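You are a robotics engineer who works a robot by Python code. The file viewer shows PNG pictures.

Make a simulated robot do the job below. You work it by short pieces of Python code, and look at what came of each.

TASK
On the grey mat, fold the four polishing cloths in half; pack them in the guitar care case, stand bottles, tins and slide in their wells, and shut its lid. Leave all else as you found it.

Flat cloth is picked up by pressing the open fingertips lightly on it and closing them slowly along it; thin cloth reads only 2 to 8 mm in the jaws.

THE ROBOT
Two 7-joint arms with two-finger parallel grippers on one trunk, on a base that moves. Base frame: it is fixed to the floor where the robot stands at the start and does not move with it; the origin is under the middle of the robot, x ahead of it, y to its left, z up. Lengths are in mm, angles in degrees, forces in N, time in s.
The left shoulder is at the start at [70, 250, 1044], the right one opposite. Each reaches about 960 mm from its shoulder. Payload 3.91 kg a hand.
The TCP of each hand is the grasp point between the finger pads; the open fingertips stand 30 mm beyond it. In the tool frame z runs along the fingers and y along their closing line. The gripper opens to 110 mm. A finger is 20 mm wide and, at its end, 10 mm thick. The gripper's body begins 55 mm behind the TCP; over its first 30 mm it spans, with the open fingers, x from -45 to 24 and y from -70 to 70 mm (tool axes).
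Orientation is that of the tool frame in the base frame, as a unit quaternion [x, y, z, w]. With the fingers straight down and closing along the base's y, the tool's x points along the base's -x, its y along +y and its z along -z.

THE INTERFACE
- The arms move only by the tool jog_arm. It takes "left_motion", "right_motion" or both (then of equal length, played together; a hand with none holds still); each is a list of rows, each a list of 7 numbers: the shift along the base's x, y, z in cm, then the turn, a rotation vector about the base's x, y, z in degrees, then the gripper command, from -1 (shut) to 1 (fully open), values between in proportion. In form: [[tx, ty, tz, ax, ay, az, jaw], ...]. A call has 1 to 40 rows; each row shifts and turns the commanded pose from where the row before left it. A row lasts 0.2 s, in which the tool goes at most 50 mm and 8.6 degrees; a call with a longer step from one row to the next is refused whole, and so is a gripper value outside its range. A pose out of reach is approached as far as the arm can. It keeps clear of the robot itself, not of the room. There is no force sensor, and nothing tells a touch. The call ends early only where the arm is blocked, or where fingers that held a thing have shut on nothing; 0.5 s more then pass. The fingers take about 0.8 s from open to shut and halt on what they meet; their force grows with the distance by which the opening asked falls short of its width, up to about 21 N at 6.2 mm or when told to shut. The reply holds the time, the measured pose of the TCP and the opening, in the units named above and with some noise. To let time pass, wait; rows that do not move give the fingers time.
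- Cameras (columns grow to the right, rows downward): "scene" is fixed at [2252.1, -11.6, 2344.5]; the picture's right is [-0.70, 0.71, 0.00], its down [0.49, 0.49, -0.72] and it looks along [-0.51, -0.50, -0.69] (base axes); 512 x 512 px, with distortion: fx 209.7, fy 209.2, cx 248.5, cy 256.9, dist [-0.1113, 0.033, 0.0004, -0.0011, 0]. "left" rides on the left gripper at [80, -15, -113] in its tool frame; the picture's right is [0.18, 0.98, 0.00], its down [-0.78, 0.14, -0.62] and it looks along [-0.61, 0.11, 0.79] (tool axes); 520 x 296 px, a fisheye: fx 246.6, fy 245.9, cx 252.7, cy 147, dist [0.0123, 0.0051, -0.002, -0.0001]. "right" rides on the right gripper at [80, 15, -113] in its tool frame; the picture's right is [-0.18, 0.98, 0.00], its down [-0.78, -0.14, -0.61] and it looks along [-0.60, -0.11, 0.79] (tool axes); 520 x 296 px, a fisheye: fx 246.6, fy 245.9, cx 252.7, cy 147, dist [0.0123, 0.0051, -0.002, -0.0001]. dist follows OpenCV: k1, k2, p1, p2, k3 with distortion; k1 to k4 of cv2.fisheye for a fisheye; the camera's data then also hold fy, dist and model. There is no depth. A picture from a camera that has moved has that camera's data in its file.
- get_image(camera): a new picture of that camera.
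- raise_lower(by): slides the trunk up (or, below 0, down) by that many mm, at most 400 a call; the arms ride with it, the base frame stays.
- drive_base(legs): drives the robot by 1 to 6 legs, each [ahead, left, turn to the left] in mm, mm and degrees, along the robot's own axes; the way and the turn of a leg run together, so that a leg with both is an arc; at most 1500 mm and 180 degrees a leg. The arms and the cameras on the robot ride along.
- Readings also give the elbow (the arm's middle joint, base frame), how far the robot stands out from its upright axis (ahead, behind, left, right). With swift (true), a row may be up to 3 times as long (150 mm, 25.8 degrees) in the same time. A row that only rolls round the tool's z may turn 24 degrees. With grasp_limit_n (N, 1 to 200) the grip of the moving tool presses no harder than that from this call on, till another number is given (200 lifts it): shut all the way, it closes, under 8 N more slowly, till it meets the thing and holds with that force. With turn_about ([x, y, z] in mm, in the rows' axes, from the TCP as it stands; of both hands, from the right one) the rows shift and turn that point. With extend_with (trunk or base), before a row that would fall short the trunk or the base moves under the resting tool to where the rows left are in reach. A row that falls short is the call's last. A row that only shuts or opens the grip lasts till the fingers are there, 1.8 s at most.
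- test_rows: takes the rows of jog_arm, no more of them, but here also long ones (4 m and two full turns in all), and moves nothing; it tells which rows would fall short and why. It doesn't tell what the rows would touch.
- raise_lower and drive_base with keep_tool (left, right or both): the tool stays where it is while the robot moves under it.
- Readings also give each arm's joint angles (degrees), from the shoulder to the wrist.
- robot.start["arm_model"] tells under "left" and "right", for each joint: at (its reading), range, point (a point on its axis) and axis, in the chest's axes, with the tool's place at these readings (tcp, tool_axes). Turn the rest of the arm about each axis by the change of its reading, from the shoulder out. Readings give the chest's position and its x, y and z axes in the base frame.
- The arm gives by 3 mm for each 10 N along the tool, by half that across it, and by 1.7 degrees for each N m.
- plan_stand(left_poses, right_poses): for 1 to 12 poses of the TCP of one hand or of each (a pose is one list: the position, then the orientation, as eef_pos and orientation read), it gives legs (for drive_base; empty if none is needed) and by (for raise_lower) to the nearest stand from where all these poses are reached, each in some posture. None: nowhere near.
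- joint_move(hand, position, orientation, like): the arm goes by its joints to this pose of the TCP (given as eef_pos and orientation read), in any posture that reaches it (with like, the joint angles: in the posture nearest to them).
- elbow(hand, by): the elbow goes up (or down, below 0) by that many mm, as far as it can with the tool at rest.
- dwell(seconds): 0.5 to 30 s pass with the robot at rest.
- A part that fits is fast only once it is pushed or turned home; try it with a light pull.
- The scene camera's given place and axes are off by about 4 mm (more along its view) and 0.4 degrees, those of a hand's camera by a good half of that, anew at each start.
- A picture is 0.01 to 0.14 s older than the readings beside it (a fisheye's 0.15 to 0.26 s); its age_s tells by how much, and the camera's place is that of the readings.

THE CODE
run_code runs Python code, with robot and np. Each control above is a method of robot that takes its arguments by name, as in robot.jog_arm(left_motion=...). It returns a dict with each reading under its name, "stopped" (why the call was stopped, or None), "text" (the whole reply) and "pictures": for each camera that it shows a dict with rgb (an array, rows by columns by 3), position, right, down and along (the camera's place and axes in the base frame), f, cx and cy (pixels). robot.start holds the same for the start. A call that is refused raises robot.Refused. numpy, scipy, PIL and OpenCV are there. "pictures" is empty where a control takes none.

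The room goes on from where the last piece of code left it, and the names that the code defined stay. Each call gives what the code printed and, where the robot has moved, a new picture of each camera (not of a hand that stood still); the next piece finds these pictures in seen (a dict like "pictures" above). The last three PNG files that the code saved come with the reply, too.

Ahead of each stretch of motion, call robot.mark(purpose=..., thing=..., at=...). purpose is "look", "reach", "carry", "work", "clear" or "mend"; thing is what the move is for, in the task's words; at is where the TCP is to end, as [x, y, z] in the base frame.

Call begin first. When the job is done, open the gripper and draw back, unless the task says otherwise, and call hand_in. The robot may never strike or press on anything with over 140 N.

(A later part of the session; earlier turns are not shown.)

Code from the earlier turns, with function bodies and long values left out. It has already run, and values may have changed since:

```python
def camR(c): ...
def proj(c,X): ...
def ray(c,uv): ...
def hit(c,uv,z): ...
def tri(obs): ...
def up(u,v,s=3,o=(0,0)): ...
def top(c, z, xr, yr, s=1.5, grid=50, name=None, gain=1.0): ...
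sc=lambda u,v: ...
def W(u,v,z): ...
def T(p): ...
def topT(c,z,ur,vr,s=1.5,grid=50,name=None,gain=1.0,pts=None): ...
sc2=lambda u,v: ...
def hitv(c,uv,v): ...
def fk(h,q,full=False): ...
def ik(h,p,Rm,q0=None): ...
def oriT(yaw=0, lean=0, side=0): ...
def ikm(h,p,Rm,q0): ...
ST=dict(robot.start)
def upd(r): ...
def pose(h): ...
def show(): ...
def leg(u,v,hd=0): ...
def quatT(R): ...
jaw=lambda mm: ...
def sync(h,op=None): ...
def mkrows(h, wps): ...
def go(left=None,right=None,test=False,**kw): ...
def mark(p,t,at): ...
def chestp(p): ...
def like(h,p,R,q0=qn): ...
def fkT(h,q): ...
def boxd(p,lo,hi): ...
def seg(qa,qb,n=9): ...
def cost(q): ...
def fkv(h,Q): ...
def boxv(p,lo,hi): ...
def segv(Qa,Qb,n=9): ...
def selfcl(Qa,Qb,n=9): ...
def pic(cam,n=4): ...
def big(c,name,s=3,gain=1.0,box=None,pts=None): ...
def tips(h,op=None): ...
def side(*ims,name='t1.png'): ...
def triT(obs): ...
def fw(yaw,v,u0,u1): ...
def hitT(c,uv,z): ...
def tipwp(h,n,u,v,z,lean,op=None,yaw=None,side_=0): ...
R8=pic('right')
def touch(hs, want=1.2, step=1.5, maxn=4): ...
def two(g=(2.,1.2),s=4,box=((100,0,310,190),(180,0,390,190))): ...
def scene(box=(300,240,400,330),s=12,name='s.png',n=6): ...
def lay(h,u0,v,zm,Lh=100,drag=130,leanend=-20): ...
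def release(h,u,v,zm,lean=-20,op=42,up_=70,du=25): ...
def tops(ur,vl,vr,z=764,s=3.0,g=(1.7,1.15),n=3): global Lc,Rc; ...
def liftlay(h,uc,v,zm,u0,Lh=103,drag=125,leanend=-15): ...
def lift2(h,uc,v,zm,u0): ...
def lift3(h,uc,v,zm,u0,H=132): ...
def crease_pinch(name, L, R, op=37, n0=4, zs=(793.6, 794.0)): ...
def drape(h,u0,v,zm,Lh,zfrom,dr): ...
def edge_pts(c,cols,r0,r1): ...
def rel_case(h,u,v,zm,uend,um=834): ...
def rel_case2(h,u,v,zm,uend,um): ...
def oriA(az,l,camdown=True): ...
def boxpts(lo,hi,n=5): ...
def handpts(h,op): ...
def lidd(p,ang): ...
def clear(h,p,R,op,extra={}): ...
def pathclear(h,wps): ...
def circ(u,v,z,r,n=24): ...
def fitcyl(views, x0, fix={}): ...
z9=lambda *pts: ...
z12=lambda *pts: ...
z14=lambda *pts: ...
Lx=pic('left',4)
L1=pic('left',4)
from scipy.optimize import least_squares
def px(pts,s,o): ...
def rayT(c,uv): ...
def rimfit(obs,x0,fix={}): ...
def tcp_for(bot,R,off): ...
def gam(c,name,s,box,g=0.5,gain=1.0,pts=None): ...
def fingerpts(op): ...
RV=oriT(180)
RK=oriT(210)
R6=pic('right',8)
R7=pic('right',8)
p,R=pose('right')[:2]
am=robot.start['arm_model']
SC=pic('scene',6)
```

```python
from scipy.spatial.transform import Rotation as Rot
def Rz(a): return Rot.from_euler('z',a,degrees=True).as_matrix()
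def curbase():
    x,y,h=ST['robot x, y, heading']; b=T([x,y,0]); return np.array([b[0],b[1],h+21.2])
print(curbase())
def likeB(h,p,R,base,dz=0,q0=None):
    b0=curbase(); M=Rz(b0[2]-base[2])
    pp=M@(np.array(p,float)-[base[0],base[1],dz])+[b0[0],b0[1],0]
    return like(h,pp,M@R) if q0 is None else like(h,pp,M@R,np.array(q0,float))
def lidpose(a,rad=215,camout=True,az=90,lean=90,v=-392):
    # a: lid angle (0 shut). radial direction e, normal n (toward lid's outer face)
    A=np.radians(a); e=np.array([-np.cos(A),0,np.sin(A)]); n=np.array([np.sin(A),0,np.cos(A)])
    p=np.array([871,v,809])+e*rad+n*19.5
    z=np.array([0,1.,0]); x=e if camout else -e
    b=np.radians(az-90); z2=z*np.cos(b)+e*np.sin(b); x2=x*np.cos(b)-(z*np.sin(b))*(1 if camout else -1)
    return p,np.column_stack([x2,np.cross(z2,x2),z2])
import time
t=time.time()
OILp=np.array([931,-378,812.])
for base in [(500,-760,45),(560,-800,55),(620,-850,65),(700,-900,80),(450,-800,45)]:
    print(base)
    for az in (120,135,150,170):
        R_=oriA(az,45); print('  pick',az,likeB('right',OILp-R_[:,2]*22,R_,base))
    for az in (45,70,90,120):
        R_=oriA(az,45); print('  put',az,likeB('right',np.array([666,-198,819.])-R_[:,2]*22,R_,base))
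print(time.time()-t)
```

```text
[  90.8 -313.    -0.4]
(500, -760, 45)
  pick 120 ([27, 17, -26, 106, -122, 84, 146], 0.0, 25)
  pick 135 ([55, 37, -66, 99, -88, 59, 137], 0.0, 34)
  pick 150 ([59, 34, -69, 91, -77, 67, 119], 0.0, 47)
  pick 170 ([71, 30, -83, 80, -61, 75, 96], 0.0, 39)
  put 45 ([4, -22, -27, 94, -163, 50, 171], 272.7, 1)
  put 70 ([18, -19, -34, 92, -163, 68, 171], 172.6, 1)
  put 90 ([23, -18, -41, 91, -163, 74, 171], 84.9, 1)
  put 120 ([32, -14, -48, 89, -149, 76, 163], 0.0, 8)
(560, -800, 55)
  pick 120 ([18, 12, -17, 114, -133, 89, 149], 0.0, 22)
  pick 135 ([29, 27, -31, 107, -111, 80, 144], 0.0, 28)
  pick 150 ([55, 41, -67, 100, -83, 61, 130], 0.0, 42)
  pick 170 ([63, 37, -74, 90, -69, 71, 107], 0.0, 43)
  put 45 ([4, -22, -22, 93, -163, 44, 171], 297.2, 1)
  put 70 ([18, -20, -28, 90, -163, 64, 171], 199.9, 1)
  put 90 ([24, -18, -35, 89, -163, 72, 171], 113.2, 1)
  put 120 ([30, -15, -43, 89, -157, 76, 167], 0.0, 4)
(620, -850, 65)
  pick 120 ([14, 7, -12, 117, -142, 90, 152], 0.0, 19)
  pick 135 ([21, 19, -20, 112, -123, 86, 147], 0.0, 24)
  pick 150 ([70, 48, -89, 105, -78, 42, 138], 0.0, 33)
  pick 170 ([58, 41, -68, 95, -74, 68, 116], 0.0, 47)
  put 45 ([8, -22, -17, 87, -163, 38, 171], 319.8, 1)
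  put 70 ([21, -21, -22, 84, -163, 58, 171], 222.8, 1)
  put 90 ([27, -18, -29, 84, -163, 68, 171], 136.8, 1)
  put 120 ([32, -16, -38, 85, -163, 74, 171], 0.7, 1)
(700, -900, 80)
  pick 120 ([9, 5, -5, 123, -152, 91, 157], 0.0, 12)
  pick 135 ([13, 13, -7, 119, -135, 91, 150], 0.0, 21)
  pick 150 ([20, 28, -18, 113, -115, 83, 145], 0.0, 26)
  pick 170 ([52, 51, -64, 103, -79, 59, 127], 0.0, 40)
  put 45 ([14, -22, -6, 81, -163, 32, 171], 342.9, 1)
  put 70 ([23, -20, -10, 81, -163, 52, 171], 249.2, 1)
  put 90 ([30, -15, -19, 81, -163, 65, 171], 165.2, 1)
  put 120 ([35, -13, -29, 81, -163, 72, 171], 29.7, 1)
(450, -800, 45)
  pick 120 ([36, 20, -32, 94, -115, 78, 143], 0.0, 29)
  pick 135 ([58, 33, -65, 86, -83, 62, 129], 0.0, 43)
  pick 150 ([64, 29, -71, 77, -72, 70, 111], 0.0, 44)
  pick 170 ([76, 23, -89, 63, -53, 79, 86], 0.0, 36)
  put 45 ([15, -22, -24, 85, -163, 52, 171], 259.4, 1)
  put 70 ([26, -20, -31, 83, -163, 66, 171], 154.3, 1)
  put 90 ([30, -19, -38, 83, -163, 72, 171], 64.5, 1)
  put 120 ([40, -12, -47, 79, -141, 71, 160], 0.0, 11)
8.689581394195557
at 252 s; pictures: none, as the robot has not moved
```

```python
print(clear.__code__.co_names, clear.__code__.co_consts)
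g=[k for k,v in globals().items() if callable(v) and getattr(v,'__code__',None) is not None]
print(g)
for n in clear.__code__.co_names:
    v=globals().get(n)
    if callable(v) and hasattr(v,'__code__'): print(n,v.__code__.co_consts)
for q in px([(297,160),(297,300),(297,400)],14,(180,140)): print('lid back-left edge',hitv(L1,q,-108))
for q in px([(358,400),(356,450)],14,(180,140)): print('oil sil',hitv(L1,q,-378))
gam(Lx,'a.png',10,(160,70,250,185),0.7,1.5)
SC=pic('scene',12)
gam(SC,'b.png',22,(292,232,342,282),0.8,1.5)
```

```text
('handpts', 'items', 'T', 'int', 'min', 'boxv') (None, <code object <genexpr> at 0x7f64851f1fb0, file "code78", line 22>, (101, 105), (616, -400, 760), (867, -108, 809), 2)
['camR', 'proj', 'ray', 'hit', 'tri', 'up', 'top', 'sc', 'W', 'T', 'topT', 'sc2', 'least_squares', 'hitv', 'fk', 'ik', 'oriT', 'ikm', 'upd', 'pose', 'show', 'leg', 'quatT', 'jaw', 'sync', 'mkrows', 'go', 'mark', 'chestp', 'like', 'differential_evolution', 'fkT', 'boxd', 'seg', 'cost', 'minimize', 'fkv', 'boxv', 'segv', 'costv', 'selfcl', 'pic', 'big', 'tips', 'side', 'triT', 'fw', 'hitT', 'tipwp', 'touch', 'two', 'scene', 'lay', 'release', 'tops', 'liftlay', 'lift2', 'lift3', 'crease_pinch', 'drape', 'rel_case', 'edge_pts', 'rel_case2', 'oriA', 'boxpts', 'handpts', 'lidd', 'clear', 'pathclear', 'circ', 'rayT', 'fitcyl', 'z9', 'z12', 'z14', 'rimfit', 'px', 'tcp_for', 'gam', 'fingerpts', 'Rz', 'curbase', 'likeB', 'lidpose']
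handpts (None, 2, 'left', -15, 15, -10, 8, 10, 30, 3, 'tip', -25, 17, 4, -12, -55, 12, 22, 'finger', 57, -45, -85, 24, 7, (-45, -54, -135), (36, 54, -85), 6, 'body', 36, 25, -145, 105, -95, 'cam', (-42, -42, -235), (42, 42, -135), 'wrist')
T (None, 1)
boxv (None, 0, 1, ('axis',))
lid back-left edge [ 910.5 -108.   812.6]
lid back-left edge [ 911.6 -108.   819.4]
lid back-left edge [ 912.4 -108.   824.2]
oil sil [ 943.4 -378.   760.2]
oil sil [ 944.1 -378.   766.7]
at 252 s; pictures: a.png, b.png
```

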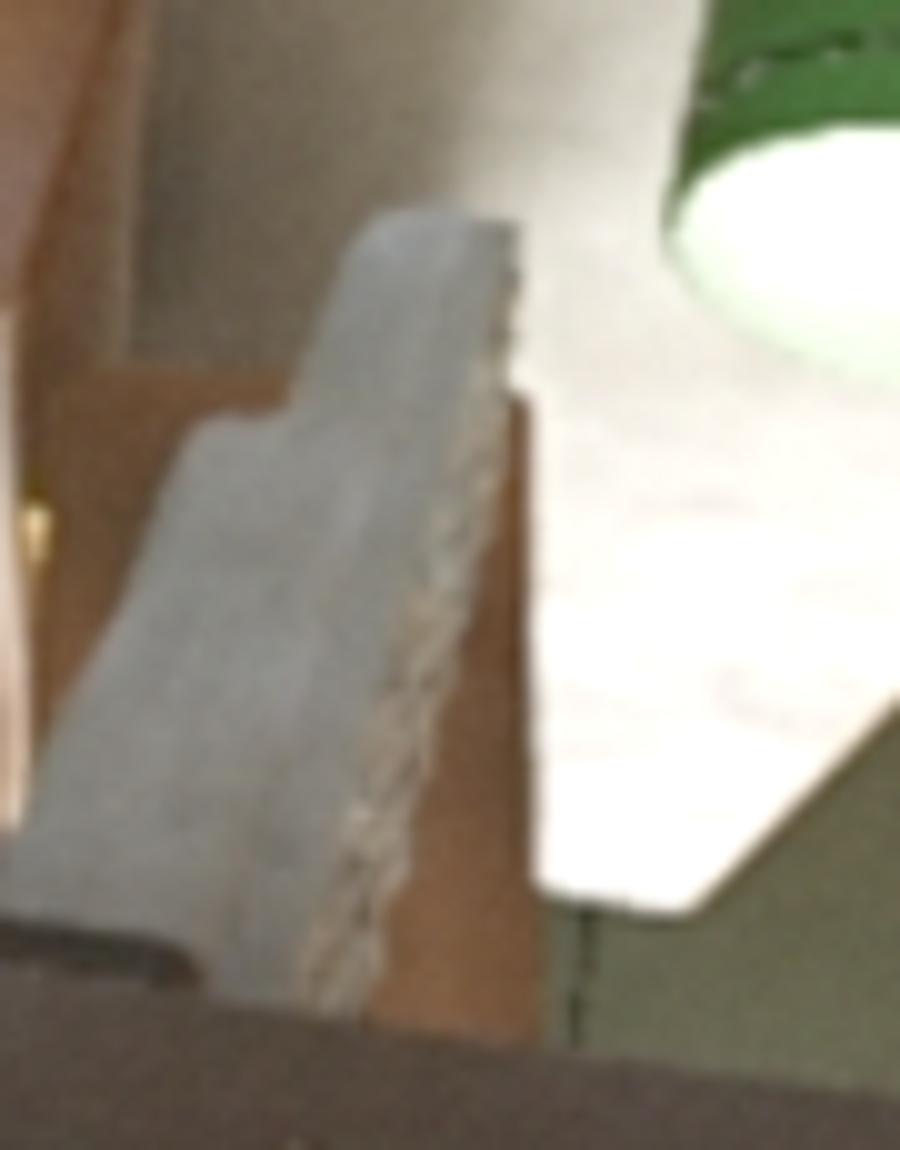

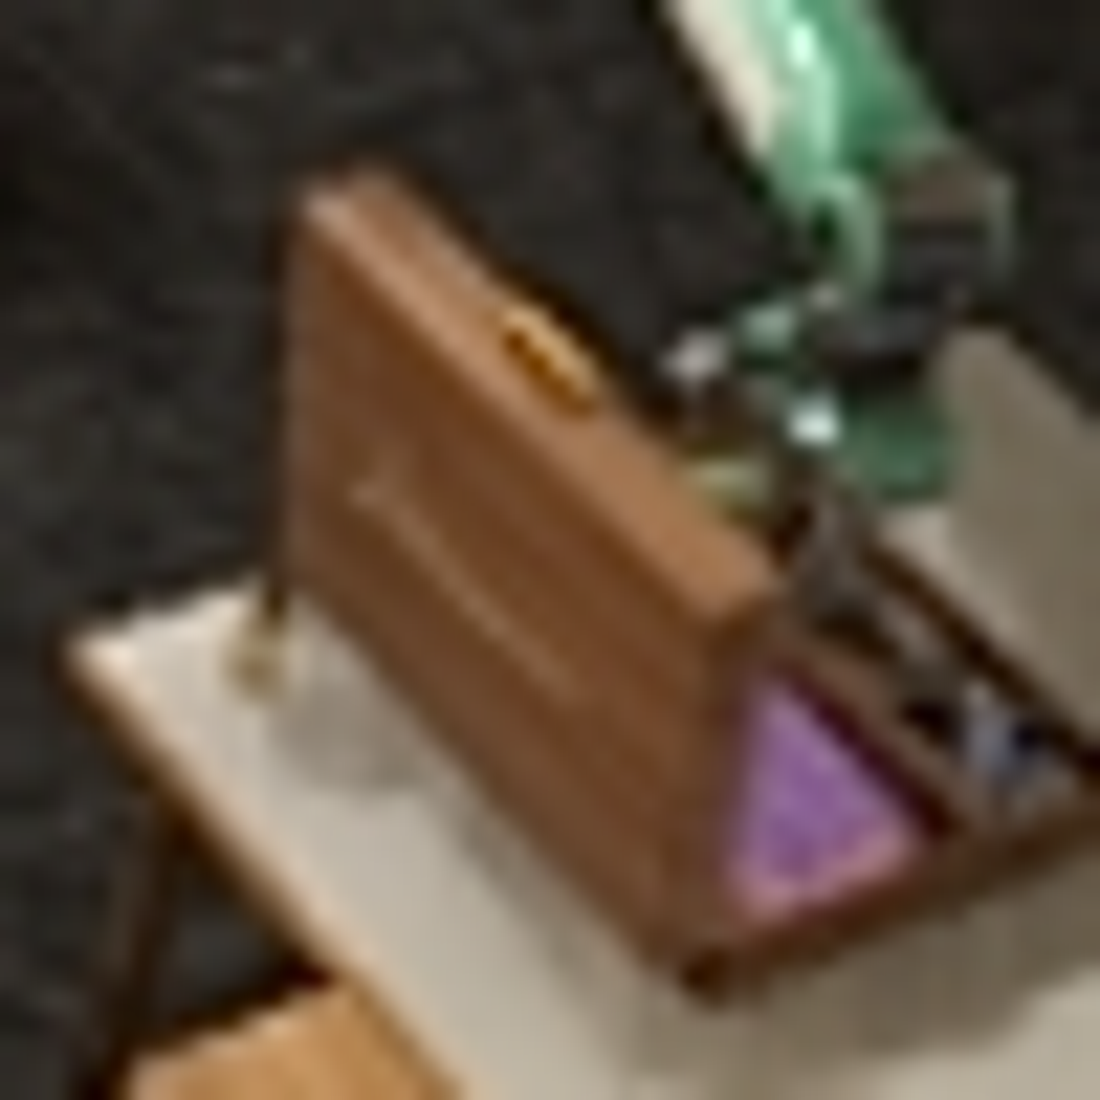

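```python
AM=robot.start['arm_model']
def FK(h,q):
    m=AM[h]; Rr=np.eye(3); t=np.zeros(3); P=[]
    for i in range(7):
        a=np.array(m['axis'][i],float); a/=np.linalg.norm(a); pt=np.array(m['point'][i],float)
        P.append(Rr@pt+t)
        Ri=Rot.from_rotvec(a*np.radians(q[i]-m['at'][i])).as_matrix()
        t=Rr@(pt-Ri@pt)+t; Rr=Rr@Ri
    return Rr@np.array(m['tcp'])+t, Rr@np.array(m['tool_axes']).T, np.array(P)
def chestT(base,cz=1122):
    M=Rz(base[2]); return np.array([base[0],base[1],cz])+M@np.array([5.5,1.5,0]),M
c,M=chestT(curbase()); a,b,P=FK('right',ST['right_joint angles']); print(c+M@a,(M@b).round(2),c+M@P[3])
def IK(h,p,R,base,q0,cz=1122,w=0.02):
    c,M=chestT(base,cz); pl=M.T@(np.array(p,float)-c); Rl=M.T@R
    lo,hi=np.array(AM[h]['range']).T; q0=np.clip(np.array(q0,float),lo+1,hi-1)
    def f(q):
        a,b,_=FK(h,q); return np.r_[a-pl,Rot.from_matrix(b@Rl.T).as_rotvec()*200,w*(q-q0)]
    s=least_squares(f,q0,bounds=(lo,hi),max_nfev=30)
    q=s.x; _,_,P=FK(h,q)
    return q,np.linalg.norm(s.fun[:6]),np.minimum(q-lo,hi-q).min(),c+P@M.T
from scipy.spatial.transform import Slerp
def track(h,poses,base,q0,cz=1122,n=3):
    out=[];q=q0;prev=None
    for name,p,R in poses:
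        mm=999;ee=0
        steps=[(p,R)] if prev is None else [(prev[0]+(p-prev[0])*k/n,Slerp([0,1],Rot.from_matrix([prev[1],R]))(k/n).as_matrix()) for k in range(1,n+1)]
        for pp,RR in steps:
            q,e,m,P=IK(h,pp,RR,base,q,cz); mm=min(mm,m); ee=max(ee,e)
        prev=(p,R); out.append((name,q.round().astype(int).tolist(),round(ee),round(mm),P[3].round().astype(int).tolist()))
    return out
def relpose(base,ahead,left,z,R): 
    M=Rz(base[2]); return np.array([base[0],base[1],0])+M@np.array([ahead,left,z]),M@R
qR=ST['right_joint angles']
def seq(base,L=56,cd=False):
    S=[('start',)+relpose(base,470,-220,930,RV)]
    R_=oriA(120,L,cd); S.append(('mid',np.array([990,-520,900.]),R_))
    R_=oriA(175,L,cd); S.append(('pre',OILp-R_[:,2]*70,R_)); S.append(('pick',OILp-R_[:,2]*24,R_))
    R_=oriA(140,L,cd); S.append(('out',np.array([930,-470,890.]),R_))
    R_=oriA(100,L,cd); S.append(('fwd',np.array([720,-420,905.]),R_))
    R_=oriA(70,L,cd); S.append(('put70',np.array([666,-198,822.])-R_[:,2]*24,R_))
    R_=oriA(45,L,cd); S.append(('put45',np.array([666,-198,822.])-R_[:,2]*24,R_))
    S.append(('back',np.array([760,-470,980.]),oriA(80,75,False)))
    for a in (103,70,35,3): S.append(('lid%d'%a,)+lidpose(a))
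    return S
for base in [(500,-760,45),(560,-850,55),(640,-900,70)]:
    print(base)
    for r in track('right',seq(base),base,qR): print('  ',r)
```

```text
[ 665.66260276 -308.81066806  829.67044595] [[ 1. -0.  0.]
 [-0. -1. -0.]
 [ 0.  0. -1.]] [ 539.28899494 -656.55451819 1033.62086411]
(500, -760, 45)
   ('start', [82, 54, -81, 124, -93, 95, 69], 0, 20, [1122, -927, 1091])
   ('mid', [55, 65, -68, 119, -74, 39, -41], 0, 16, [1087, -1026, 1026])
   ('pre', [65, 26, -70, 67, -58, 92, -93], 0, 23, [1076, -760, 975])
   ('pick', [62, 26, -71, 71, -59, 87, -91], 0, 25, [1069, -761, 957])
   ('out', [56, 52, -67, 111, -68, 53, -54], 0, 33, [1097, -939, 985])
   ('fwd', [36, 19, -65, 136, -161, 76, 32], 0, 3, [972, -799, 819])
   ('put70', [78, -13, -108, 92, -161, 77, 98], 0, 0, [916, -542, 1037])
   ('put45', [73, -23, -105, 80, -158, 97, 107], 0, 0, [847, -518, 1013])
   ('back', [138, -23, -140, 144, -164, 88, 170], 28, 0, [786, -584, 1381])
   ('lid103', [139, -4, -147, 131, -164, 71, 168], 117, 0, [894, -663, 1412])
   ('lid70', [143, -23, -143, 136, -164, 86, 153], 102, 0, [769, -603, 1406])
   ('lid35', [126, -23, -133, 134, -164, 94, 101], 63, 0, [817, -551, 1327])
   ('lid3', [105, -23, -132, 125, -164, 95, 54], 87, 0, [855, -513, 1205])
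(560, -850, 55)
   ('start', [82, 54, -81, 124, -93, 95, 69], 0, 20, [1202, -907, 1091])
   ('mid', [63, 66, -78, 124, -93, 30, -16], 0, 14, [1189, -1005, 1045])
   ('pre', [64, 29, -70, 69, -57, 84, -88], 0, 31, [1136, -767, 975])
   ('pick', [62, 27, -71, 72, -59, 79, -86], 0, 33, [1127, -762, 959])
   ('out', [58, 51, -71, 114, -77, 44, -40], 0, 30, [1181, -918, 992])
   ('fwd', [57, 17, -81, 127, -164, 75, 58], 0, 0, [1073, -723, 914])
   ('put70', [71, -15, -99, 77, -164, 77, 90], 0, 0, [910, -568, 995])
   ('put45', [68, -23, -96, 66, -164, 93, 101], 16, 0, [852, -559, 988])
   ('back', [119, -3, -129, 139, -164, 93, 141], 0, 0, [975, -619, 1303])
   ('lid103', [135, -2, -147, 127, -164, 73, 167], 90, 0, [952, -678, 1394])
   ('lid70', [141, -23, -147, 129, -164, 83, 153], 75, 0, [806, -637, 1394])
   ('lid35', [123, -23, -135, 123, -164, 91, 99], 35, 0, [844, -579, 1307])
   ('lid3', [103, -23, -133, 114, -164, 93, 54], 65, 0, [869, -543, 1189])
(640, -900, 70)
   ('start', [82, 54, -81, 124, -93, 95, 69], 0, 20, [1274, -789, 1091])
   ('mid', [65, 75, -86, 135, -129, 26, 25], 0, 7, [1293, -944, 1074])
   ('pre', [60, 43, -68, 84, -57, 71, -79], 0, 24, [1233, -756, 978])
   ('pick', [58, 41, -70, 85, -59, 67, -78], 0, 45, [1221, -745, 962])
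   ('out', [54, 60, -70, 124, -96, 35, -17], 0, 20, [1276, -865, 1005])
   ('fwd', [73, 17, -95, 125, -164, 81, 83], 0, 0, [1117, -602, 1011])
   ('put70', [71, -12, -95, 71, -164, 81, 93], 0, 0, [928, -539, 995])
   ('put45', [69, -23, -92, 53, -164, 95, 103], 7, 0, [847, -542, 992])
   ('back', [99, 6, -115, 136, -164, 110, 122], 0, 0, [1053, -552, 1177])
   ('lid103', [131, 7, -147, 132, -164, 83, 162], 65, 0, [1039, -640, 1375])
   ('lid70', [134, -13, -147, 130, -164, 89, 145], 49, 0, [898, -609, 1380])
   ('lid35', [120, -23, -141, 120, -163, 97, 103], 5, 0, [849, -555, 1289])
   ('lid3', [99, -23, -139, 107, -164, 100, 59], 31, 0, [861, -520, 1166])
at 252 s; pictures: none, as the robot has not moved
```

```python
def seq2(base,L=42,azp=135):
    S=[('start',)+relpose(base,470,-220,930,RV)]
    R_=oriA(165,L); S.append(('mid',np.array([990,-470,900.]),R_))
    R_=oriA(172,L); S.append(('pre',OILp-R_[:,2]*70,R_)); S.append(('pick',OILp-R_[:,2]*24,R_))
    R_=oriA(160,L); S.append(('out',np.array([930,-490,890.]),R_))
    R_=oriA(140,L); S.append(('fwd',np.array([720,-430,905.]),R_))
    R_=oriA(azp,L); S.append(('put',np.array([666,-198,822.])-R_[:,2]*24,R_))
    return S
def lidseq(camout,az=90): return [('lid%d'%a,)+lidpose(a,camout=camout,az=az) for a in (103,70,35,3)]
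for base in [(500,-780,45),(450,-850,45),(560,-900,60)]:
    print(base)
    S=seq2(base)
    for r in track('right',S,base,qR,n=2): print('  ',r)
    q=r[1]
    for co in (False,True):
        S2=[S[-1],('back',np.array([740,-450,960.]),oriA(125,60))]+lidseq(co)
        for r in track('right',S2,base,q,n=3)[1:]: print('     ',co,r)
```

```text
(500, -780, 45)
   ('start', [82, 54, -81, 124, -93, 95, 69], 0, 20, [1122, -947, 1091])
   ('mid', [71, 42, -75, 92, -63, 80, 105], 0, 25, [1114, -873, 1030])
   ('pre', [72, 27, -78, 74, -65, 84, 96], 0, 31, [1088, -772, 1015])
   ('pick', [69, 26, -79, 76, -67, 80, 97], 0, 33, [1080, -768, 996])
   ('out', [69, 45, -77, 105, -68, 70, 117], 0, 39, [1113, -898, 1023])
   ('fwd', [51, 20, -64, 122, -112, 74, 172], 0, 0, [1027, -776, 893])
   ('put', [58, -5, -71, 78, -114, 62, 162], 0, 4, [928, -627, 917])
      False ('back', [27, 13, -39, 133, -126, 80, 172], 0, 0, [918, -821, 782])
      False ('lid103', [17, 1, -14, 123, -139, 54, 172], 0, 0, [821, -809, 746])
      False ('lid70', [13, 0, -32, 132, -163, 52, 157], 0, 1, [794, -823, 737])
      False ('lid35', [-17, -20, -37, 129, -164, 43, 86], 0, 0, [552, -864, 764])
      False ('lid3', [-20, -9, -42, 118, -164, 21, 58], 0, 0, [587, -934, 748])
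      True ('back', [27, 13, -39, 133, -126, 80, 172], 0, 0, [918, -821, 782])
      True ('lid103', [39, 37, -48, 123, -164, 31, 51], 0, 0, [1040, -910, 876])
      True ('lid70', [14, 2, -34, 132, -164, 52, -20], 0, 0, [810, -826, 739])
      True ('lid35', [-17, -20, -37, 129, -164, 43, -94], 0, 0, [552, -864, 764])
      True ('lid3', [-20, -9, -42, 118, -164, 21, -122], 0, 0, [587, -934, 748])
(450, -850, 45)
   ('start', [82, 54, -81, 124, -93, 95, 69], 0, 20, [1072, -1017, 1091])
   ('mid', [73, 31, -74, 72, -64, 87, 98], 0, 23, [1050, -868, 1029])
   ('pre', [75, 14, -76, 46, -66, 92, 84], 0, 23, [998, -757, 1027])
   ('pick', [72, 13, -77, 50, -67, 88, 86], 0, 25, [992, -758, 1007])
   ('out', [70, 36, -74, 87, -67, 77, 110], 0, 33, [1055, -904, 1017])
   ('fwd', [70, 22, -79, 107, -96, 57, 165], 0, 7, [1023, -817, 1000])
   ('put', [69, -9, -79, 57, -94, 53, 148], 0, 12, [875, -654, 988])
      False ('back', [43, 21, -49, 119, -115, 64, 172], 0, 0, [959, -873, 858])
      False ('lid103', [27, 4, -17, 108, -135, 47, 172], 0, 0, [832, -847, 777])
      False ('lid70', [24, 2, -32, 118, -158, 46, 159], 0, 4, [805, -852, 764])
      False ('lid35', [0, -17, -33, 118, -164, 42, 99], 0, 0, [599, -871, 743])
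      False ('lid3', [-6, -11, -39, 108, -164, 22, 66], 0, 0, [597, -931, 732])
      True ('back', [43, 21, -49, 119, -115, 64, 172], 0, 0, [959, -873, 858])
      True ('lid103', [52, 35, -58, 108, -164, 22, 57], 0, 0, [1020, -932, 923])
      True ('lid70', [31, 12, -41, 118, -164, 42, -4], 0, 0, [877, -870, 793])
      True ('lid35', [0, -17, -33, 118, -164, 42, -81], 0, 0, [599, -871, 743])
      True ('lid3', [-6, -11, -39, 108, -164, 22, -114], 0, 0, [597, -931, 733])
(560, -900, 60)
   ('start', [82, 54, -81, 124, -93, 95, 69], 0, 20, [1204, -901, 1091])
   ('mid', [70, 47, -75, 94, -65, 72, 114], 0, 28, [1188, -866, 1034])
   ('pre', [71, 32, -76, 73, -65, 78, 103], 0, 37, [1145, -770, 1017])
   ('pick', [69, 30, -77, 74, -67, 74, 103], 0, 39, [1134, -762, 999])
   ('out', [69, 48, -77, 105, -72, 63, 128], 0, 39, [1189, -877, 1028])
   ('fwd', [42, 12, -49, 114, -125, 84, 172], 0, 0, [1004, -756, 839])
   ('put', [54, -10, -52, 63, -127, 66, 156], 0, 7, [897, -638, 904])
      False ('back', [25, 3, -33, 127, -141, 84, 172], 0, 0, [912, -806, 768])
      False ('lid103', [17, -8, -8, 121, -155, 53, 172], 0, 0, [828, -817, 750])
      False ('lid70', [7, -23, -17, 124, -164, 52, 130], 14, 0, [701, -826, 762])
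      False ('lid35', [-8, -23, -29, 118, -164, 32, 88], 28, 0, [652, -904, 759])
      False ('lid3', [-15, -23, -32, 105, -164, 14, 50], 23, 0, [627, -946, 767])
      True ('back', [25, 3, -33, 127, -141, 84, 172], 0, 0, [912, -806, 768])
      True ('lid103', [24, 16, -25, 121, -164, 44, 25], 8, 0, [985, -863, 777])
      True ('lid70', [7, -23, -17, 124, -164, 52, -50], 14, 0, [701, -826, 762])
      True ('lid35', [-8, -23, -29, 118, -164, 32, -92], 28, 0, [652, -904, 759])
      True ('lid3', [-15, -23, -32, 105, -164, 14, -130], 23, 0, [627, -946, 767])
at 252 s; pictures: none, as the robot has not moved
```

```python
def IK(h,p,R,base,q0,cz=1122,w=0.02):
    c,M=chestT(base,cz); pl=M.T@(np.array(p,float)-c); Rl=M.T@R
    lo,hi=np.array(AM[h]['range']).T; q0=np.clip(np.array(q0,float),lo+1,hi-1)
    def f(q):
        a,b,_=FK(h,q); m=np.minimum(q-lo,hi-q)
        return np.r_[a-pl,Rot.from_matrix(b@Rl.T).as_rotvec()*200,w*(q-q0),0.04*np.maximum(0,30-m)]
    s=least_squares(f,q0,bounds=(lo,hi),max_nfev=25)
    q=s.x; _,_,P=FK(h,q)
    return q,np.linalg.norm(s.fun[:6]),np.minimum(q-lo,hi-q).min(),c+P@M.T
qL=ST['left_joint angles']
for base in [(450,-800,40),(480,-860,50)]:
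    print(base)
    for az in (60,85):
      for co in (True,False):
        S=[('start',)+relpose(base,450,200,950,RV)]+lidseq(co,az)
        print('  left',az,co,[ (r[1],r[2],r[3]) for r in track('left',S,base,qL,n=3)[1::3]])
```

```text
(450, -800, 40)
  left 60 True [([115, -10, -124, 80, -98, 104, 121], 0, 11), ([62, 42, -85, 142, -164, 115, 172], 159, 0)]
  left 60 False [([116, -11, -127, 80, -96, 102, -59], 0, 10), ([103, -5, -147, 134, -133, 115, 83], 63, 0)]
  left 85 True [([112, -15, -131, 82, -115, 115, 124], 0, 0), ([58, 44, -81, 138, -164, 115, 172], 189, 0)]
  left 85 False [([115, -18, -135, 82, -110, 111, -54], 0, 1), ([102, -12, -147, 124, -106, 115, 95], 37, 0)]
(480, -860, 50)
  left 60 True [([112, -13, -121, 75, -106, 101, 114], 0, 10), ([67, 44, -90, 137, -164, 100, 172], 146, 0)]
  left 60 False [([114, -14, -124, 75, -103, 99, -66], 0, 9), ([98, 9, -147, 130, -164, 115, 62], 44, 0)]
  left 85 True [([109, -17, -128, 79, -126, 111, 118], 0, 4), ([65, 37, -88, 130, -164, 115, 172], 164, 0)]
  left 85 False [([113, -20, -133, 79, -119, 106, -59], 0, 2), ([102, -6, -147, 121, -124, 115, 82], 37, 0)]
at 252 s; pictures: none, as the robot has not moved
```

```python
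for base in [(450,-800,40),(480,-860,50)]:
    print(base)
    S=seq2(base,42,142)
    for r in track('right',S,base,qR,n=2)[3::3]: print('  ',r)
    q=r[1]
    for az in (60,90,110):
      for co in (True,False):
        S2=[S[-1],('back',np.array([780,-470,980.]),oriA(140,42))]+lidseq(co,az)
        print('  right',az,co,[ (r[1],r[2],r[3]) for r in track('right',S2,base,q,n=3)[2::3]])
```

```text
(450, -800, 40)
   ('pick', [76, 14, -88, 56, -58, 83, 85], 0, 30, [1006, -758, 1029])
   ('put', [78, -10, -96, 62, -72, 46, 138], 0, 13, [901, -631, 1040])
  right 60 True [([111, 34, -120, 108, -125, 12, 66], 0, 27), ([94, -23, -132, 111, -164, 105, 51], 38, 0)]
  right 60 False [([121, 27, -134, 108, -15, -6, 145], 0, 13), ([61, -4, -116, 108, -31, -101, 14], 0, 11)]
  right 90 True [([54, 36, -62, 112, -164, 21, 60], 0, 0), ([-13, -11, -40, 113, -152, 26, -129], 0, 3)]
  right 90 False [([94, 38, -112, 112, -41, -30, 144], 0, 25), ([71, 6, -122, 113, -41, -70, 26], 0, 24)]
  right 110 True [([28, 18, -37, 108, -149, 8, 18], 13, 0), ([16, 13, -59, 110, -138, 16, -106], 0, 26)]
  right 110 False [([69, 37, -91, 108, -66, -38, 147], 0, 25), ([72, 13, -120, 110, -59, -45, 39], 0, 27)]
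(480, -860, 50)
   ('pick', [74, 21, -84, 60, -61, 80, 90], 0, 33, [1047, -764, 1021])
   ('put', [84, -7, -105, 57, -58, 39, 137], 0, 16, [912, -618, 1078])
  right 60 True [([111, 38, -119, 110, -137, 19, 80], 0, 25), ([93, -23, -135, 103, -164, 107, 54], 13, 0)]
  right 60 False [([125, 29, -139, 110, -5, -13, 141], 0, 8), ([67, -6, -117, 102, -21, -107, 21], 0, 8)]
  right 90 True [([43, 34, -48, 114, -164, 29, 51], 0, 0), ([-14, -20, -33, 109, -155, 23, -134], 0, 0)]
  right 90 False [([98, 40, -118, 114, -35, -39, 142], 0, 16), ([73, 6, -121, 109, -35, -76, 27], 0, 25)]
  right 110 True [([24, 16, -29, 110, -164, 12, 26], 28, 0), ([8, 5, -47, 108, -140, 21, -115], 0, 24)]
  right 110 False [([82, 39, -107, 110, -57, -53, 147], 0, 20), ([74, 13, -120, 108, -52, -51, 38], 0, 27)]
at 252 s; pictures: none, as the robot has not moved
```

```python
b=curbase()
PR=np.array([669,-524,893.]); RRt=oriA(122,42)
wr=[(2,(667,-308.3,878),RV,30),(3,(668,-410,897),oriA(158,14),32),(4,PR,RRt,34)]
print(IK('right',PR,RRt,b,qR)[:3])
go(right=wr,test=True)
mark('clear','slide',tuple(PR))
go(right=[(1,None,None,30)])
go(right=wr)
show()
R8=pic('right',6)
gam(R8,'a.png',2,(0,0,520,296),0.8,1.2)
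```

```text
(array([ 70.48521006,  47.0881971 , -74.08148915,  86.96533958,
       -61.15936398,  86.83390098,  94.62233225]), np.float64(0.005027977849360032), np.float64(28.16609901624433))
{'right_motion': (9, np.float64(4.3), np.float64(11.3))}
every row is in reach
right err [-0.  -1.7 -0.1] rot [-0.1  0.3 -0. ] open 30.4
Traceback (most recent call last):
  File "code126", line 8, in <module>
    go(right=wr)
    ~~^^^^^^^^^^
  File "code7", line 48, in go
    r=upd(robot.jog_arm(**a,**kw))
          ~~~~~~~~~~~~~^^^^^^^^^^
Refused: row 3 steps farther than a row can; nothing moved
at 253 s; pictures: scene, right
```

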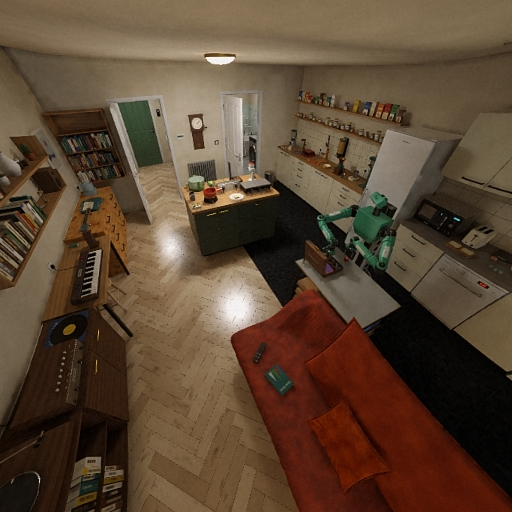

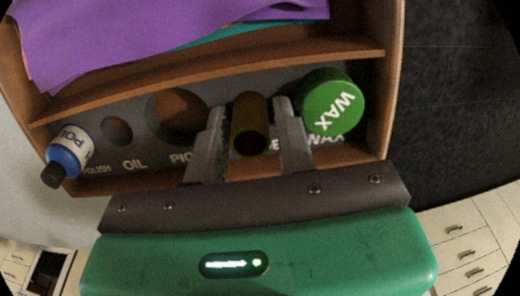

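```python
wr=[(2,(667,-308.3,878),RV,30),(4,(668,-410,897),oriA(156,16),32),(5,PR,RRt,34)]
go(right=wr)
GK=np.array([472.0,-211.2,815])
mark('reach','picks tin',tuple(GK))
go(left=[(2,GK,RK,66)])
show()
L16=pic('left',6)
gam(L16,'a.png',6,(170,50,350,200),0.8,1.3,pts=list(circ(472.7,-214.8,762,24.5))+list(circ(472.7,-214.8,799,24.5)))
```

```text
right err [-0.  -1.7 -0.9] rot [ 0.1 -0.1 -0.2] open 33.6
left err [ 0.7 -1.8  0. ] rot [ 0.3 -0.   0. ] open 64.3
left [ 472.7 -213.   815. ] z [ 0.     0.004 -1.   ] x [0.87 0.5  0.  ] open 64.3 q [65, 36, -86, 130, -112, 95, 123] elb [468.6 157.  984. ]
right [ 669.  -525.7  892.1] z [-0.351  0.57  -0.743] x [ 0.39 -0.63 -0.67] open 33.6 q [67, 47, -68, 88, -64, 89, 96] elb [ 426.3 -841.9 1017. ]
base [  90.8 -313. ] -0.4 chest z 1122.2 t 257.4
at 257 s; pictures: scene, right, left, a.png
```

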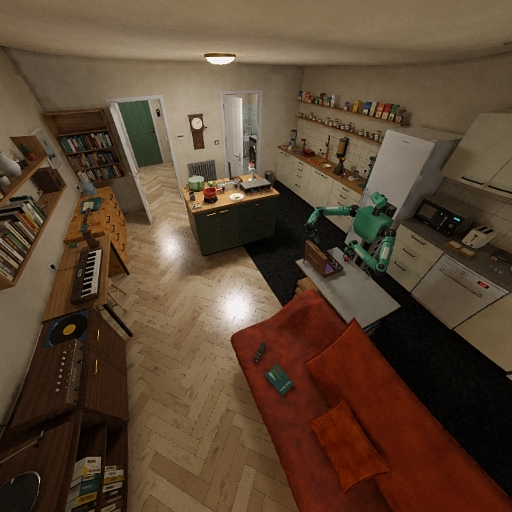

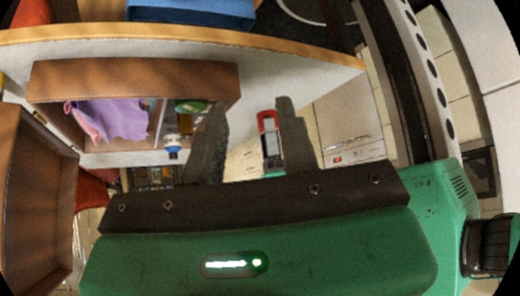

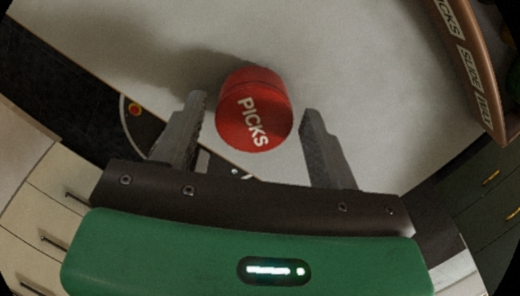

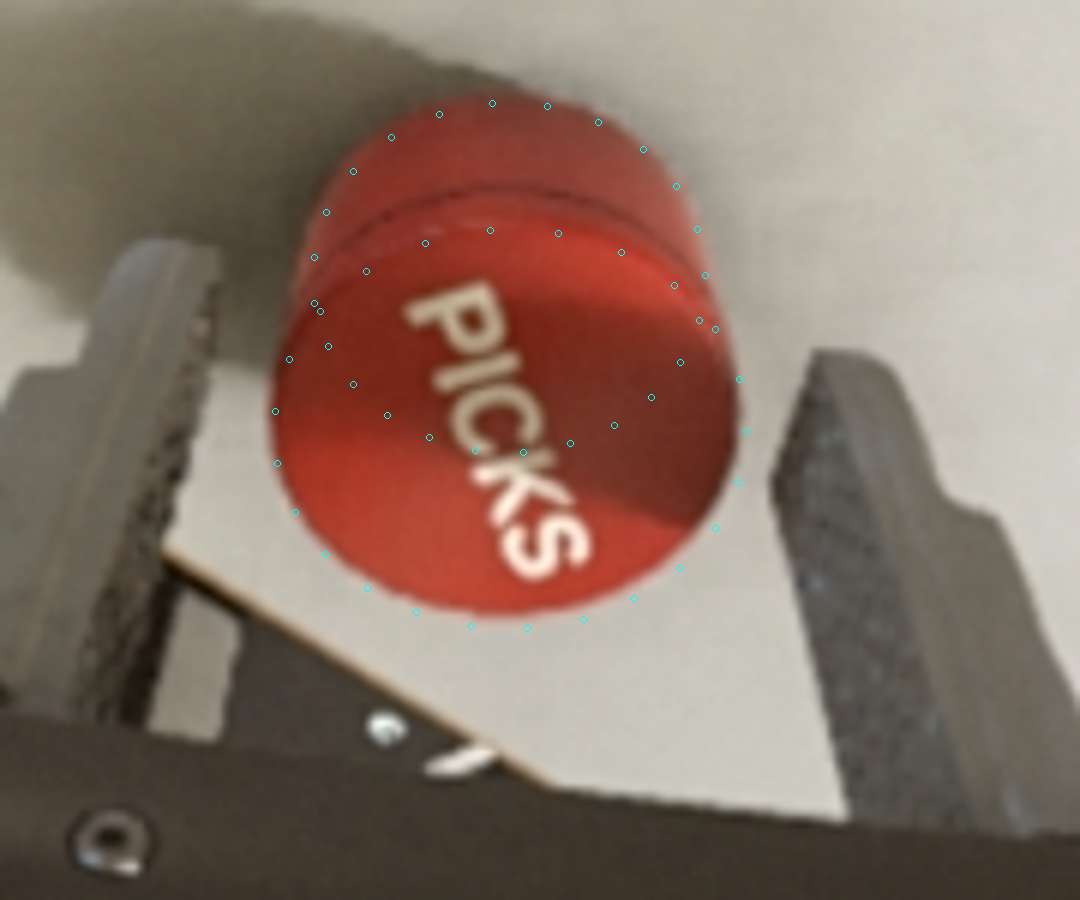

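```python
go(left=[(1,None,None,0)],grasp_limit_n=12)
L17=pic('left',6); p17=pose('left')[0]
mark('carry','picks tin',(665.5,-253,823))
go(left=[(1,GK+np.array([2,0,25]),RK,0),(2,(530,-228,884),RK,0),(3,(636,-259,886),RK,0)])
show()
L18=pic('left',8)
gam(L17,'a.png',6,(170,50,350,200),0.8,1.3)
gam(L18,'b.png',6,(170,0,370,200),0.6,1.8,pts=list(circ(666,-254,785,26)))
```

```text
left err [ 0.5 -1.5  0.8] rot [ 0.1 -0.2  0. ] open 48.3
left err [ 0.3 -2.4  1. ] rot [ 0.3 -0.3  0. ] open 48.3
left [ 636.3 -261.4  887. ] z [ 0.005  0.004 -1.   ] x [0.87 0.5  0.01] open 48.3 q [76, 26, -79, 103, -102, 98, 106] elb [ 523.7   90.6 1036.2]
right [ 668.9 -525.9  892.2] z [-0.351  0.57  -0.743] x [ 0.39 -0.63 -0.67] open 33.6 q [67, 47, -68, 88, -64, 89, 96] elb [ 425.7 -843.  1017. ]
base [  90.8 -312.9] -0.4 chest z 1121.5 t 260.5
at 260 s; pictures: scene, left, a.png, b.png
```

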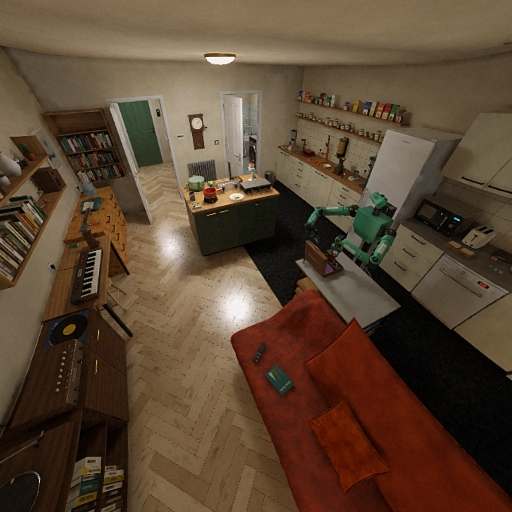

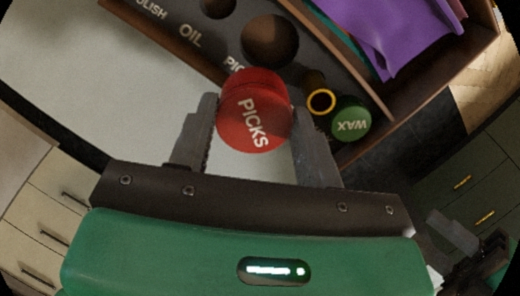

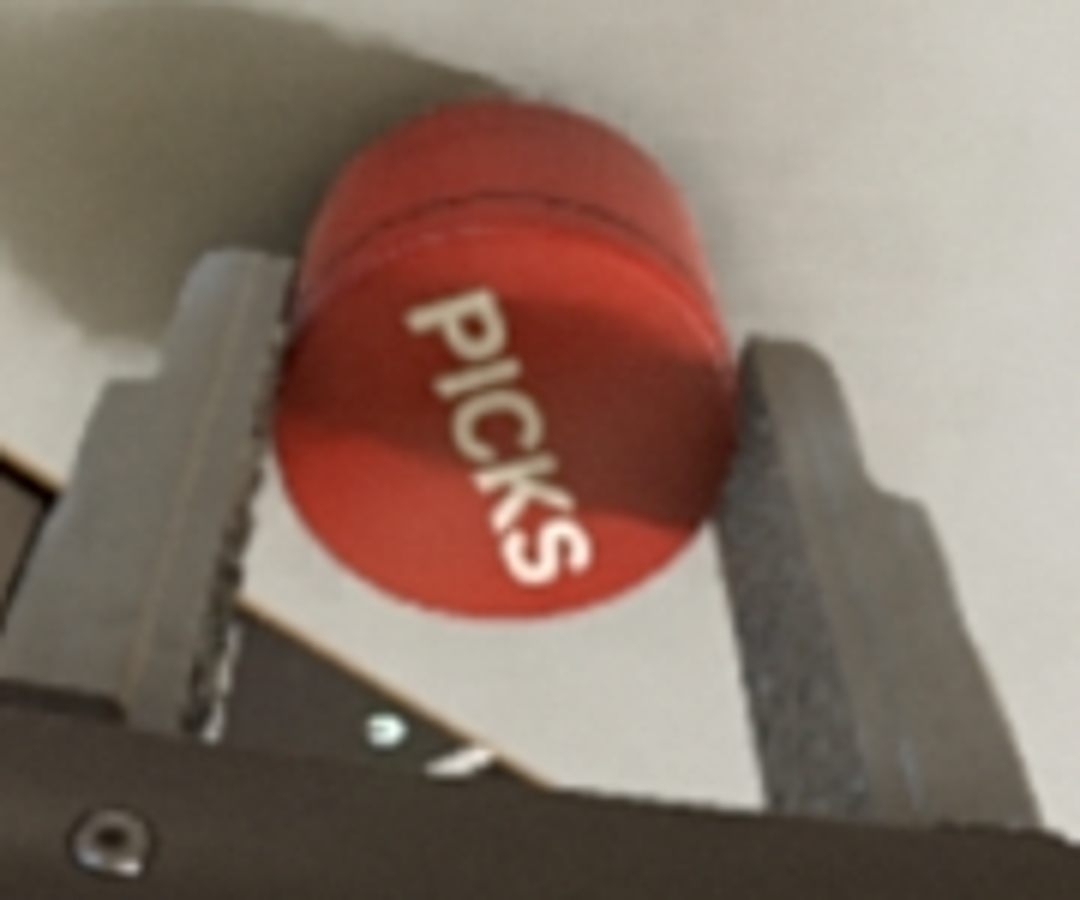

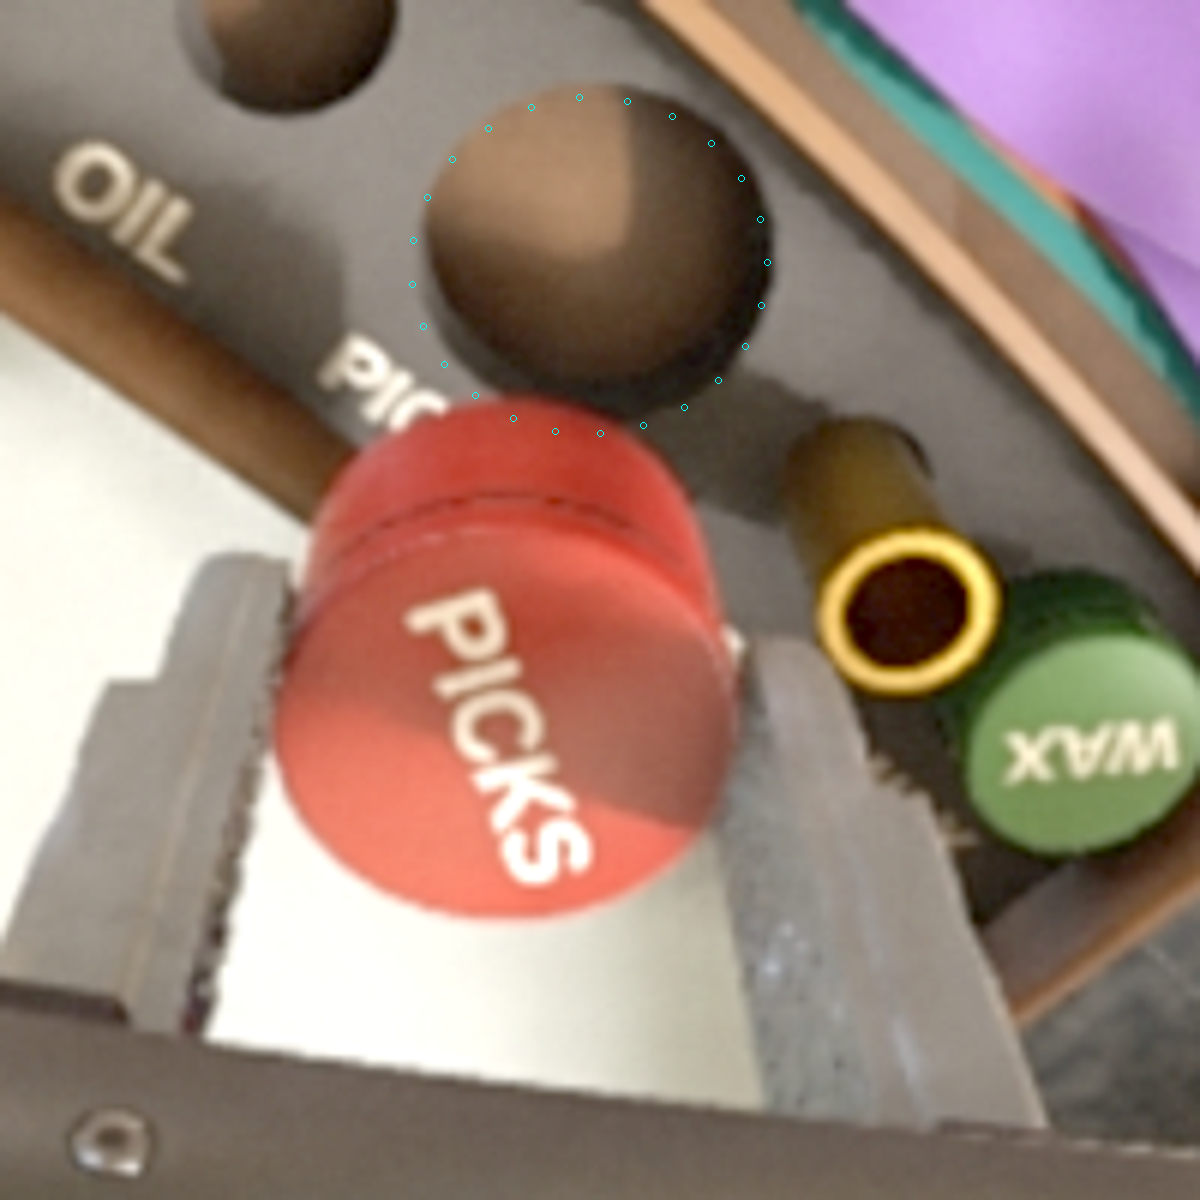

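```python
o=(170,0)
wk=px([(420,250),(440,175),(500,112),(595,83),(690,107),(750,170),(776,255),(755,335),(700,395),(640,418),(490,385),(440,330)],6,o)
for z in (783,785,787): print(z,rimfit([(L18,wk,[])],[666,-254,26,z,0],{'zt':z,'zb':0}))
kt=px([(272,720),(300,810),(370,880),(440,910),(510,920),(600,900),(680,848),(725,780),(740,705),(700,610),(620,548),(510,528),(400,555),(315,625)],6,o)
kb=px([(320,505),(365,450),(430,413),(510,398),(590,412),(655,455),(692,510)],6,o)
p,R=pose('left')[:2]; zb=762+p[2]-p17[2]
f,e=rimfit([(L18,kt,kb)],[636,-262,24.2,zb+37,zb],{'zb':zb}); print(f,e,p)
print(rimfit([(L18,kt,kb)],[636,-262,24.2,zb+37,zb],{'r':24.3}))
pk_b=R.T@(np.array([f[0],f[1],zb])-p); print(pk_b)
stp=px([(815,615),(840,560),(910,528),(975,548),(1003,600),(975,665),(900,696),(840,675)],6,o)
print('slide top',rimfit([(L18,stp,[])],[666,-308,11,828,0],{'zt':829,'zb':0}))
```

```text
783 (array([ 668.1, -254.1,   26.3,  783. ,    0. ]), 0.52)
785 (array([ 668.4, -253.7,   26. ,  785. ,    0. ]), 0.52)
787 (array([ 668.7, -253.3,   25.8,  787. ,    0. ]), 0.51)
[ 637.2 -262.2   23.8  871.6  833.2] 0.93 [ 636.28760097 -261.39284392  887.        ]
(array([ 636. , -263.2,   24.3,  869.1,  830.1]), 0.93)
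[ 0.05579021  1.23786308 53.79952189]
slide top (array([ 666.8, -307.2,   12.8,  829. ,    0. ]), 0.22)
at 260 s; pictures: none, as the robot has not moved
```

```python
go(left=[(1,(665,-250.8,876),RK,0),(2,(667.4,-250.3,845),RK,0)])
L19=pic('left',8)
p,R=pose('left')[:2]; print(p, p+R@pk_b)
gam(L19,'a.png',7,(190,40,350,170),0.6,1.8,pts=list(circ(668.4,-253.7,785,26)))
```

```text
left err [ 0.5 -2.6 -0.1] rot [ 0.2 -0.2  0. ] open 48.3
[ 667.94704289 -252.86701624  844.9       ] [ 668.76241653 -253.72069207  791.09916008]
at 261 s; pictures: scene, left, a.png
```

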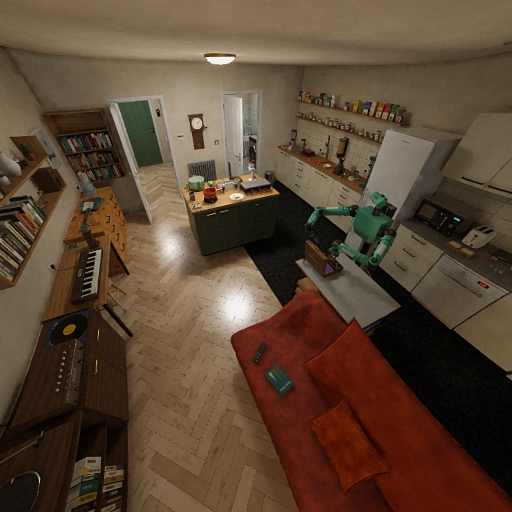

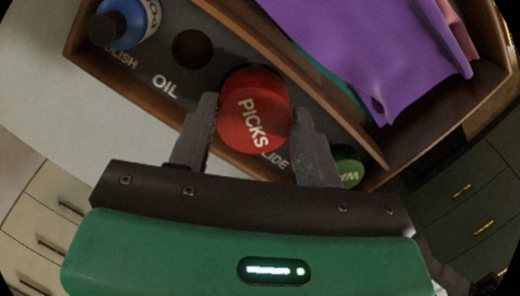

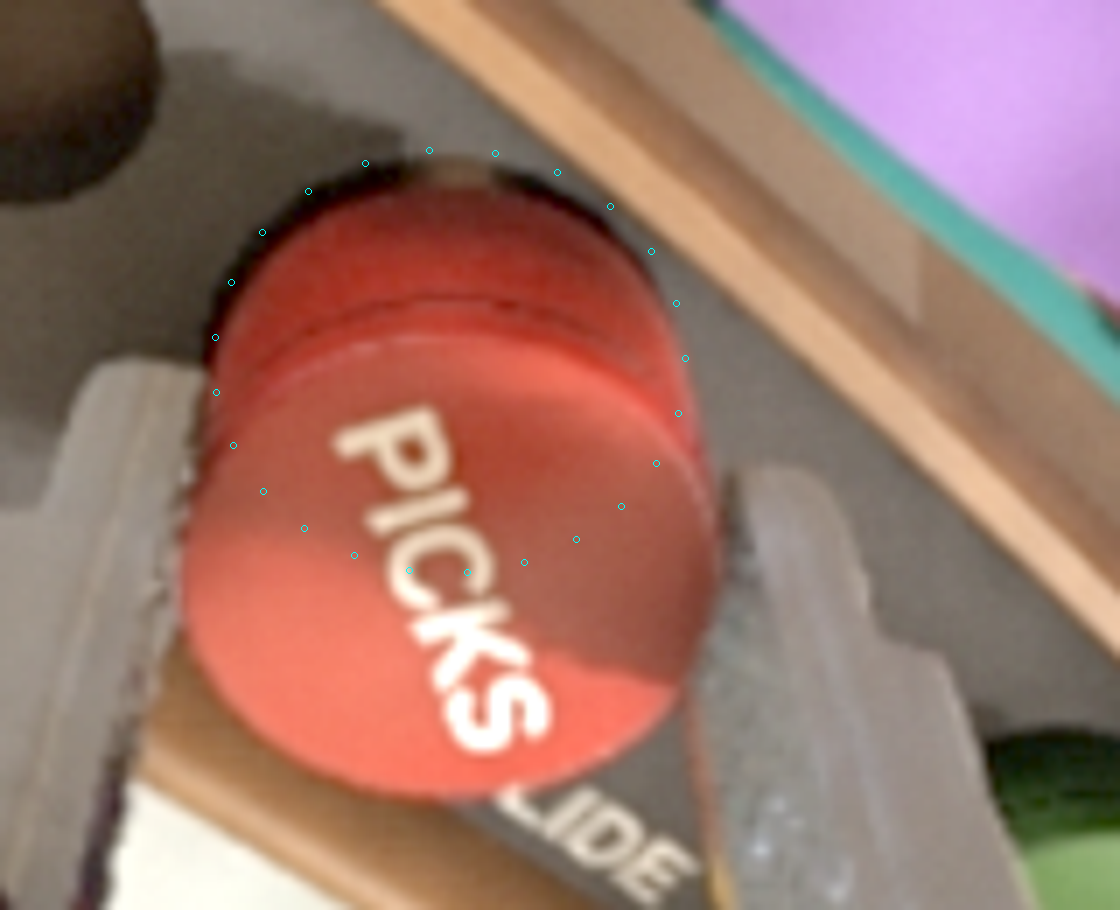

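```python
o=(190,40)
w=px([(205,330),(222,272),(265,220),(330,177),(400,159),(460,157),(540,177),(600,213),(650,270)],7,o)
s=px([(222,335),(255,265),(310,218),(380,190),(450,183),(530,196),(600,236),(650,295),(680,360)],7,o)
for z in (785,787): print(z,rimfit([(L19,w,[])],[666,-254,26,z,0],{'zt':z,'zb':0,'r':25.9}),rimfit([(L19,w,[])],[666,-254,26,z,0],{'zt':z,'zb':0}))
print(rimfit([(L19,s,[])],[666,-254,24,791,0],{'zt':791.1,'zb':0,'r':24}),rimfit([(L19,s,[])],[666,-254,24,791,0],{'zt':791.1,'zb':0}))
```

```text
785 (array([ 667.1, -252.9,   25.9,  785. ,    0. ]), 0.4) (array([ 666.6, -253.4,   26.4,  785. ,    0. ]), 0.27)
787 (array([ 667.6, -252.6,   25.9,  787. ,    0. ]), 0.3) (array([ 667.4, -252.8,   26.1,  787. ,    0. ]), 0.26)
(array([ 668.7, -252.9,   24. ,  791.1,    0. ]), 1.15) (array([ 667.4, -253.8,   25.2,  791.1,    0. ]), 0.32)
at 261 s; pictures: none, as the robot has not moved
```

```python
go(left=[(1,(666.3,-249.5,843.5),RK,0),(2,(666.3,-249.5,835.5),RK,0)])
p,R=pose('left')[:2]; print(p, p+R@pk_b)
L20=pic('left',3)
if p[2]-835.5<1.0:
    go(left=[(2,(666.3,-249.5,824.5),RK,0)])
L21=pic('left',6)
gam(L20,'a.png',5,(190,40,350,170),0.6,1.8)
gam(L21,'b.png',5,(190,40,350,170),0.6,1.8)
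```

```text
left err [ 0.8 -1.9  0.1] rot [ 0.3 -0.1  0. ] open 48.3
[ 667.14581636 -251.35439069  835.6       ] [ 667.9146704  -252.11103353  781.79702306]
left err [ 0.7 -1.9  0.2] rot [ 0.4 -0.2  0. ] open 48.3
at 263 s; pictures: scene, left, a.png, b.png
```

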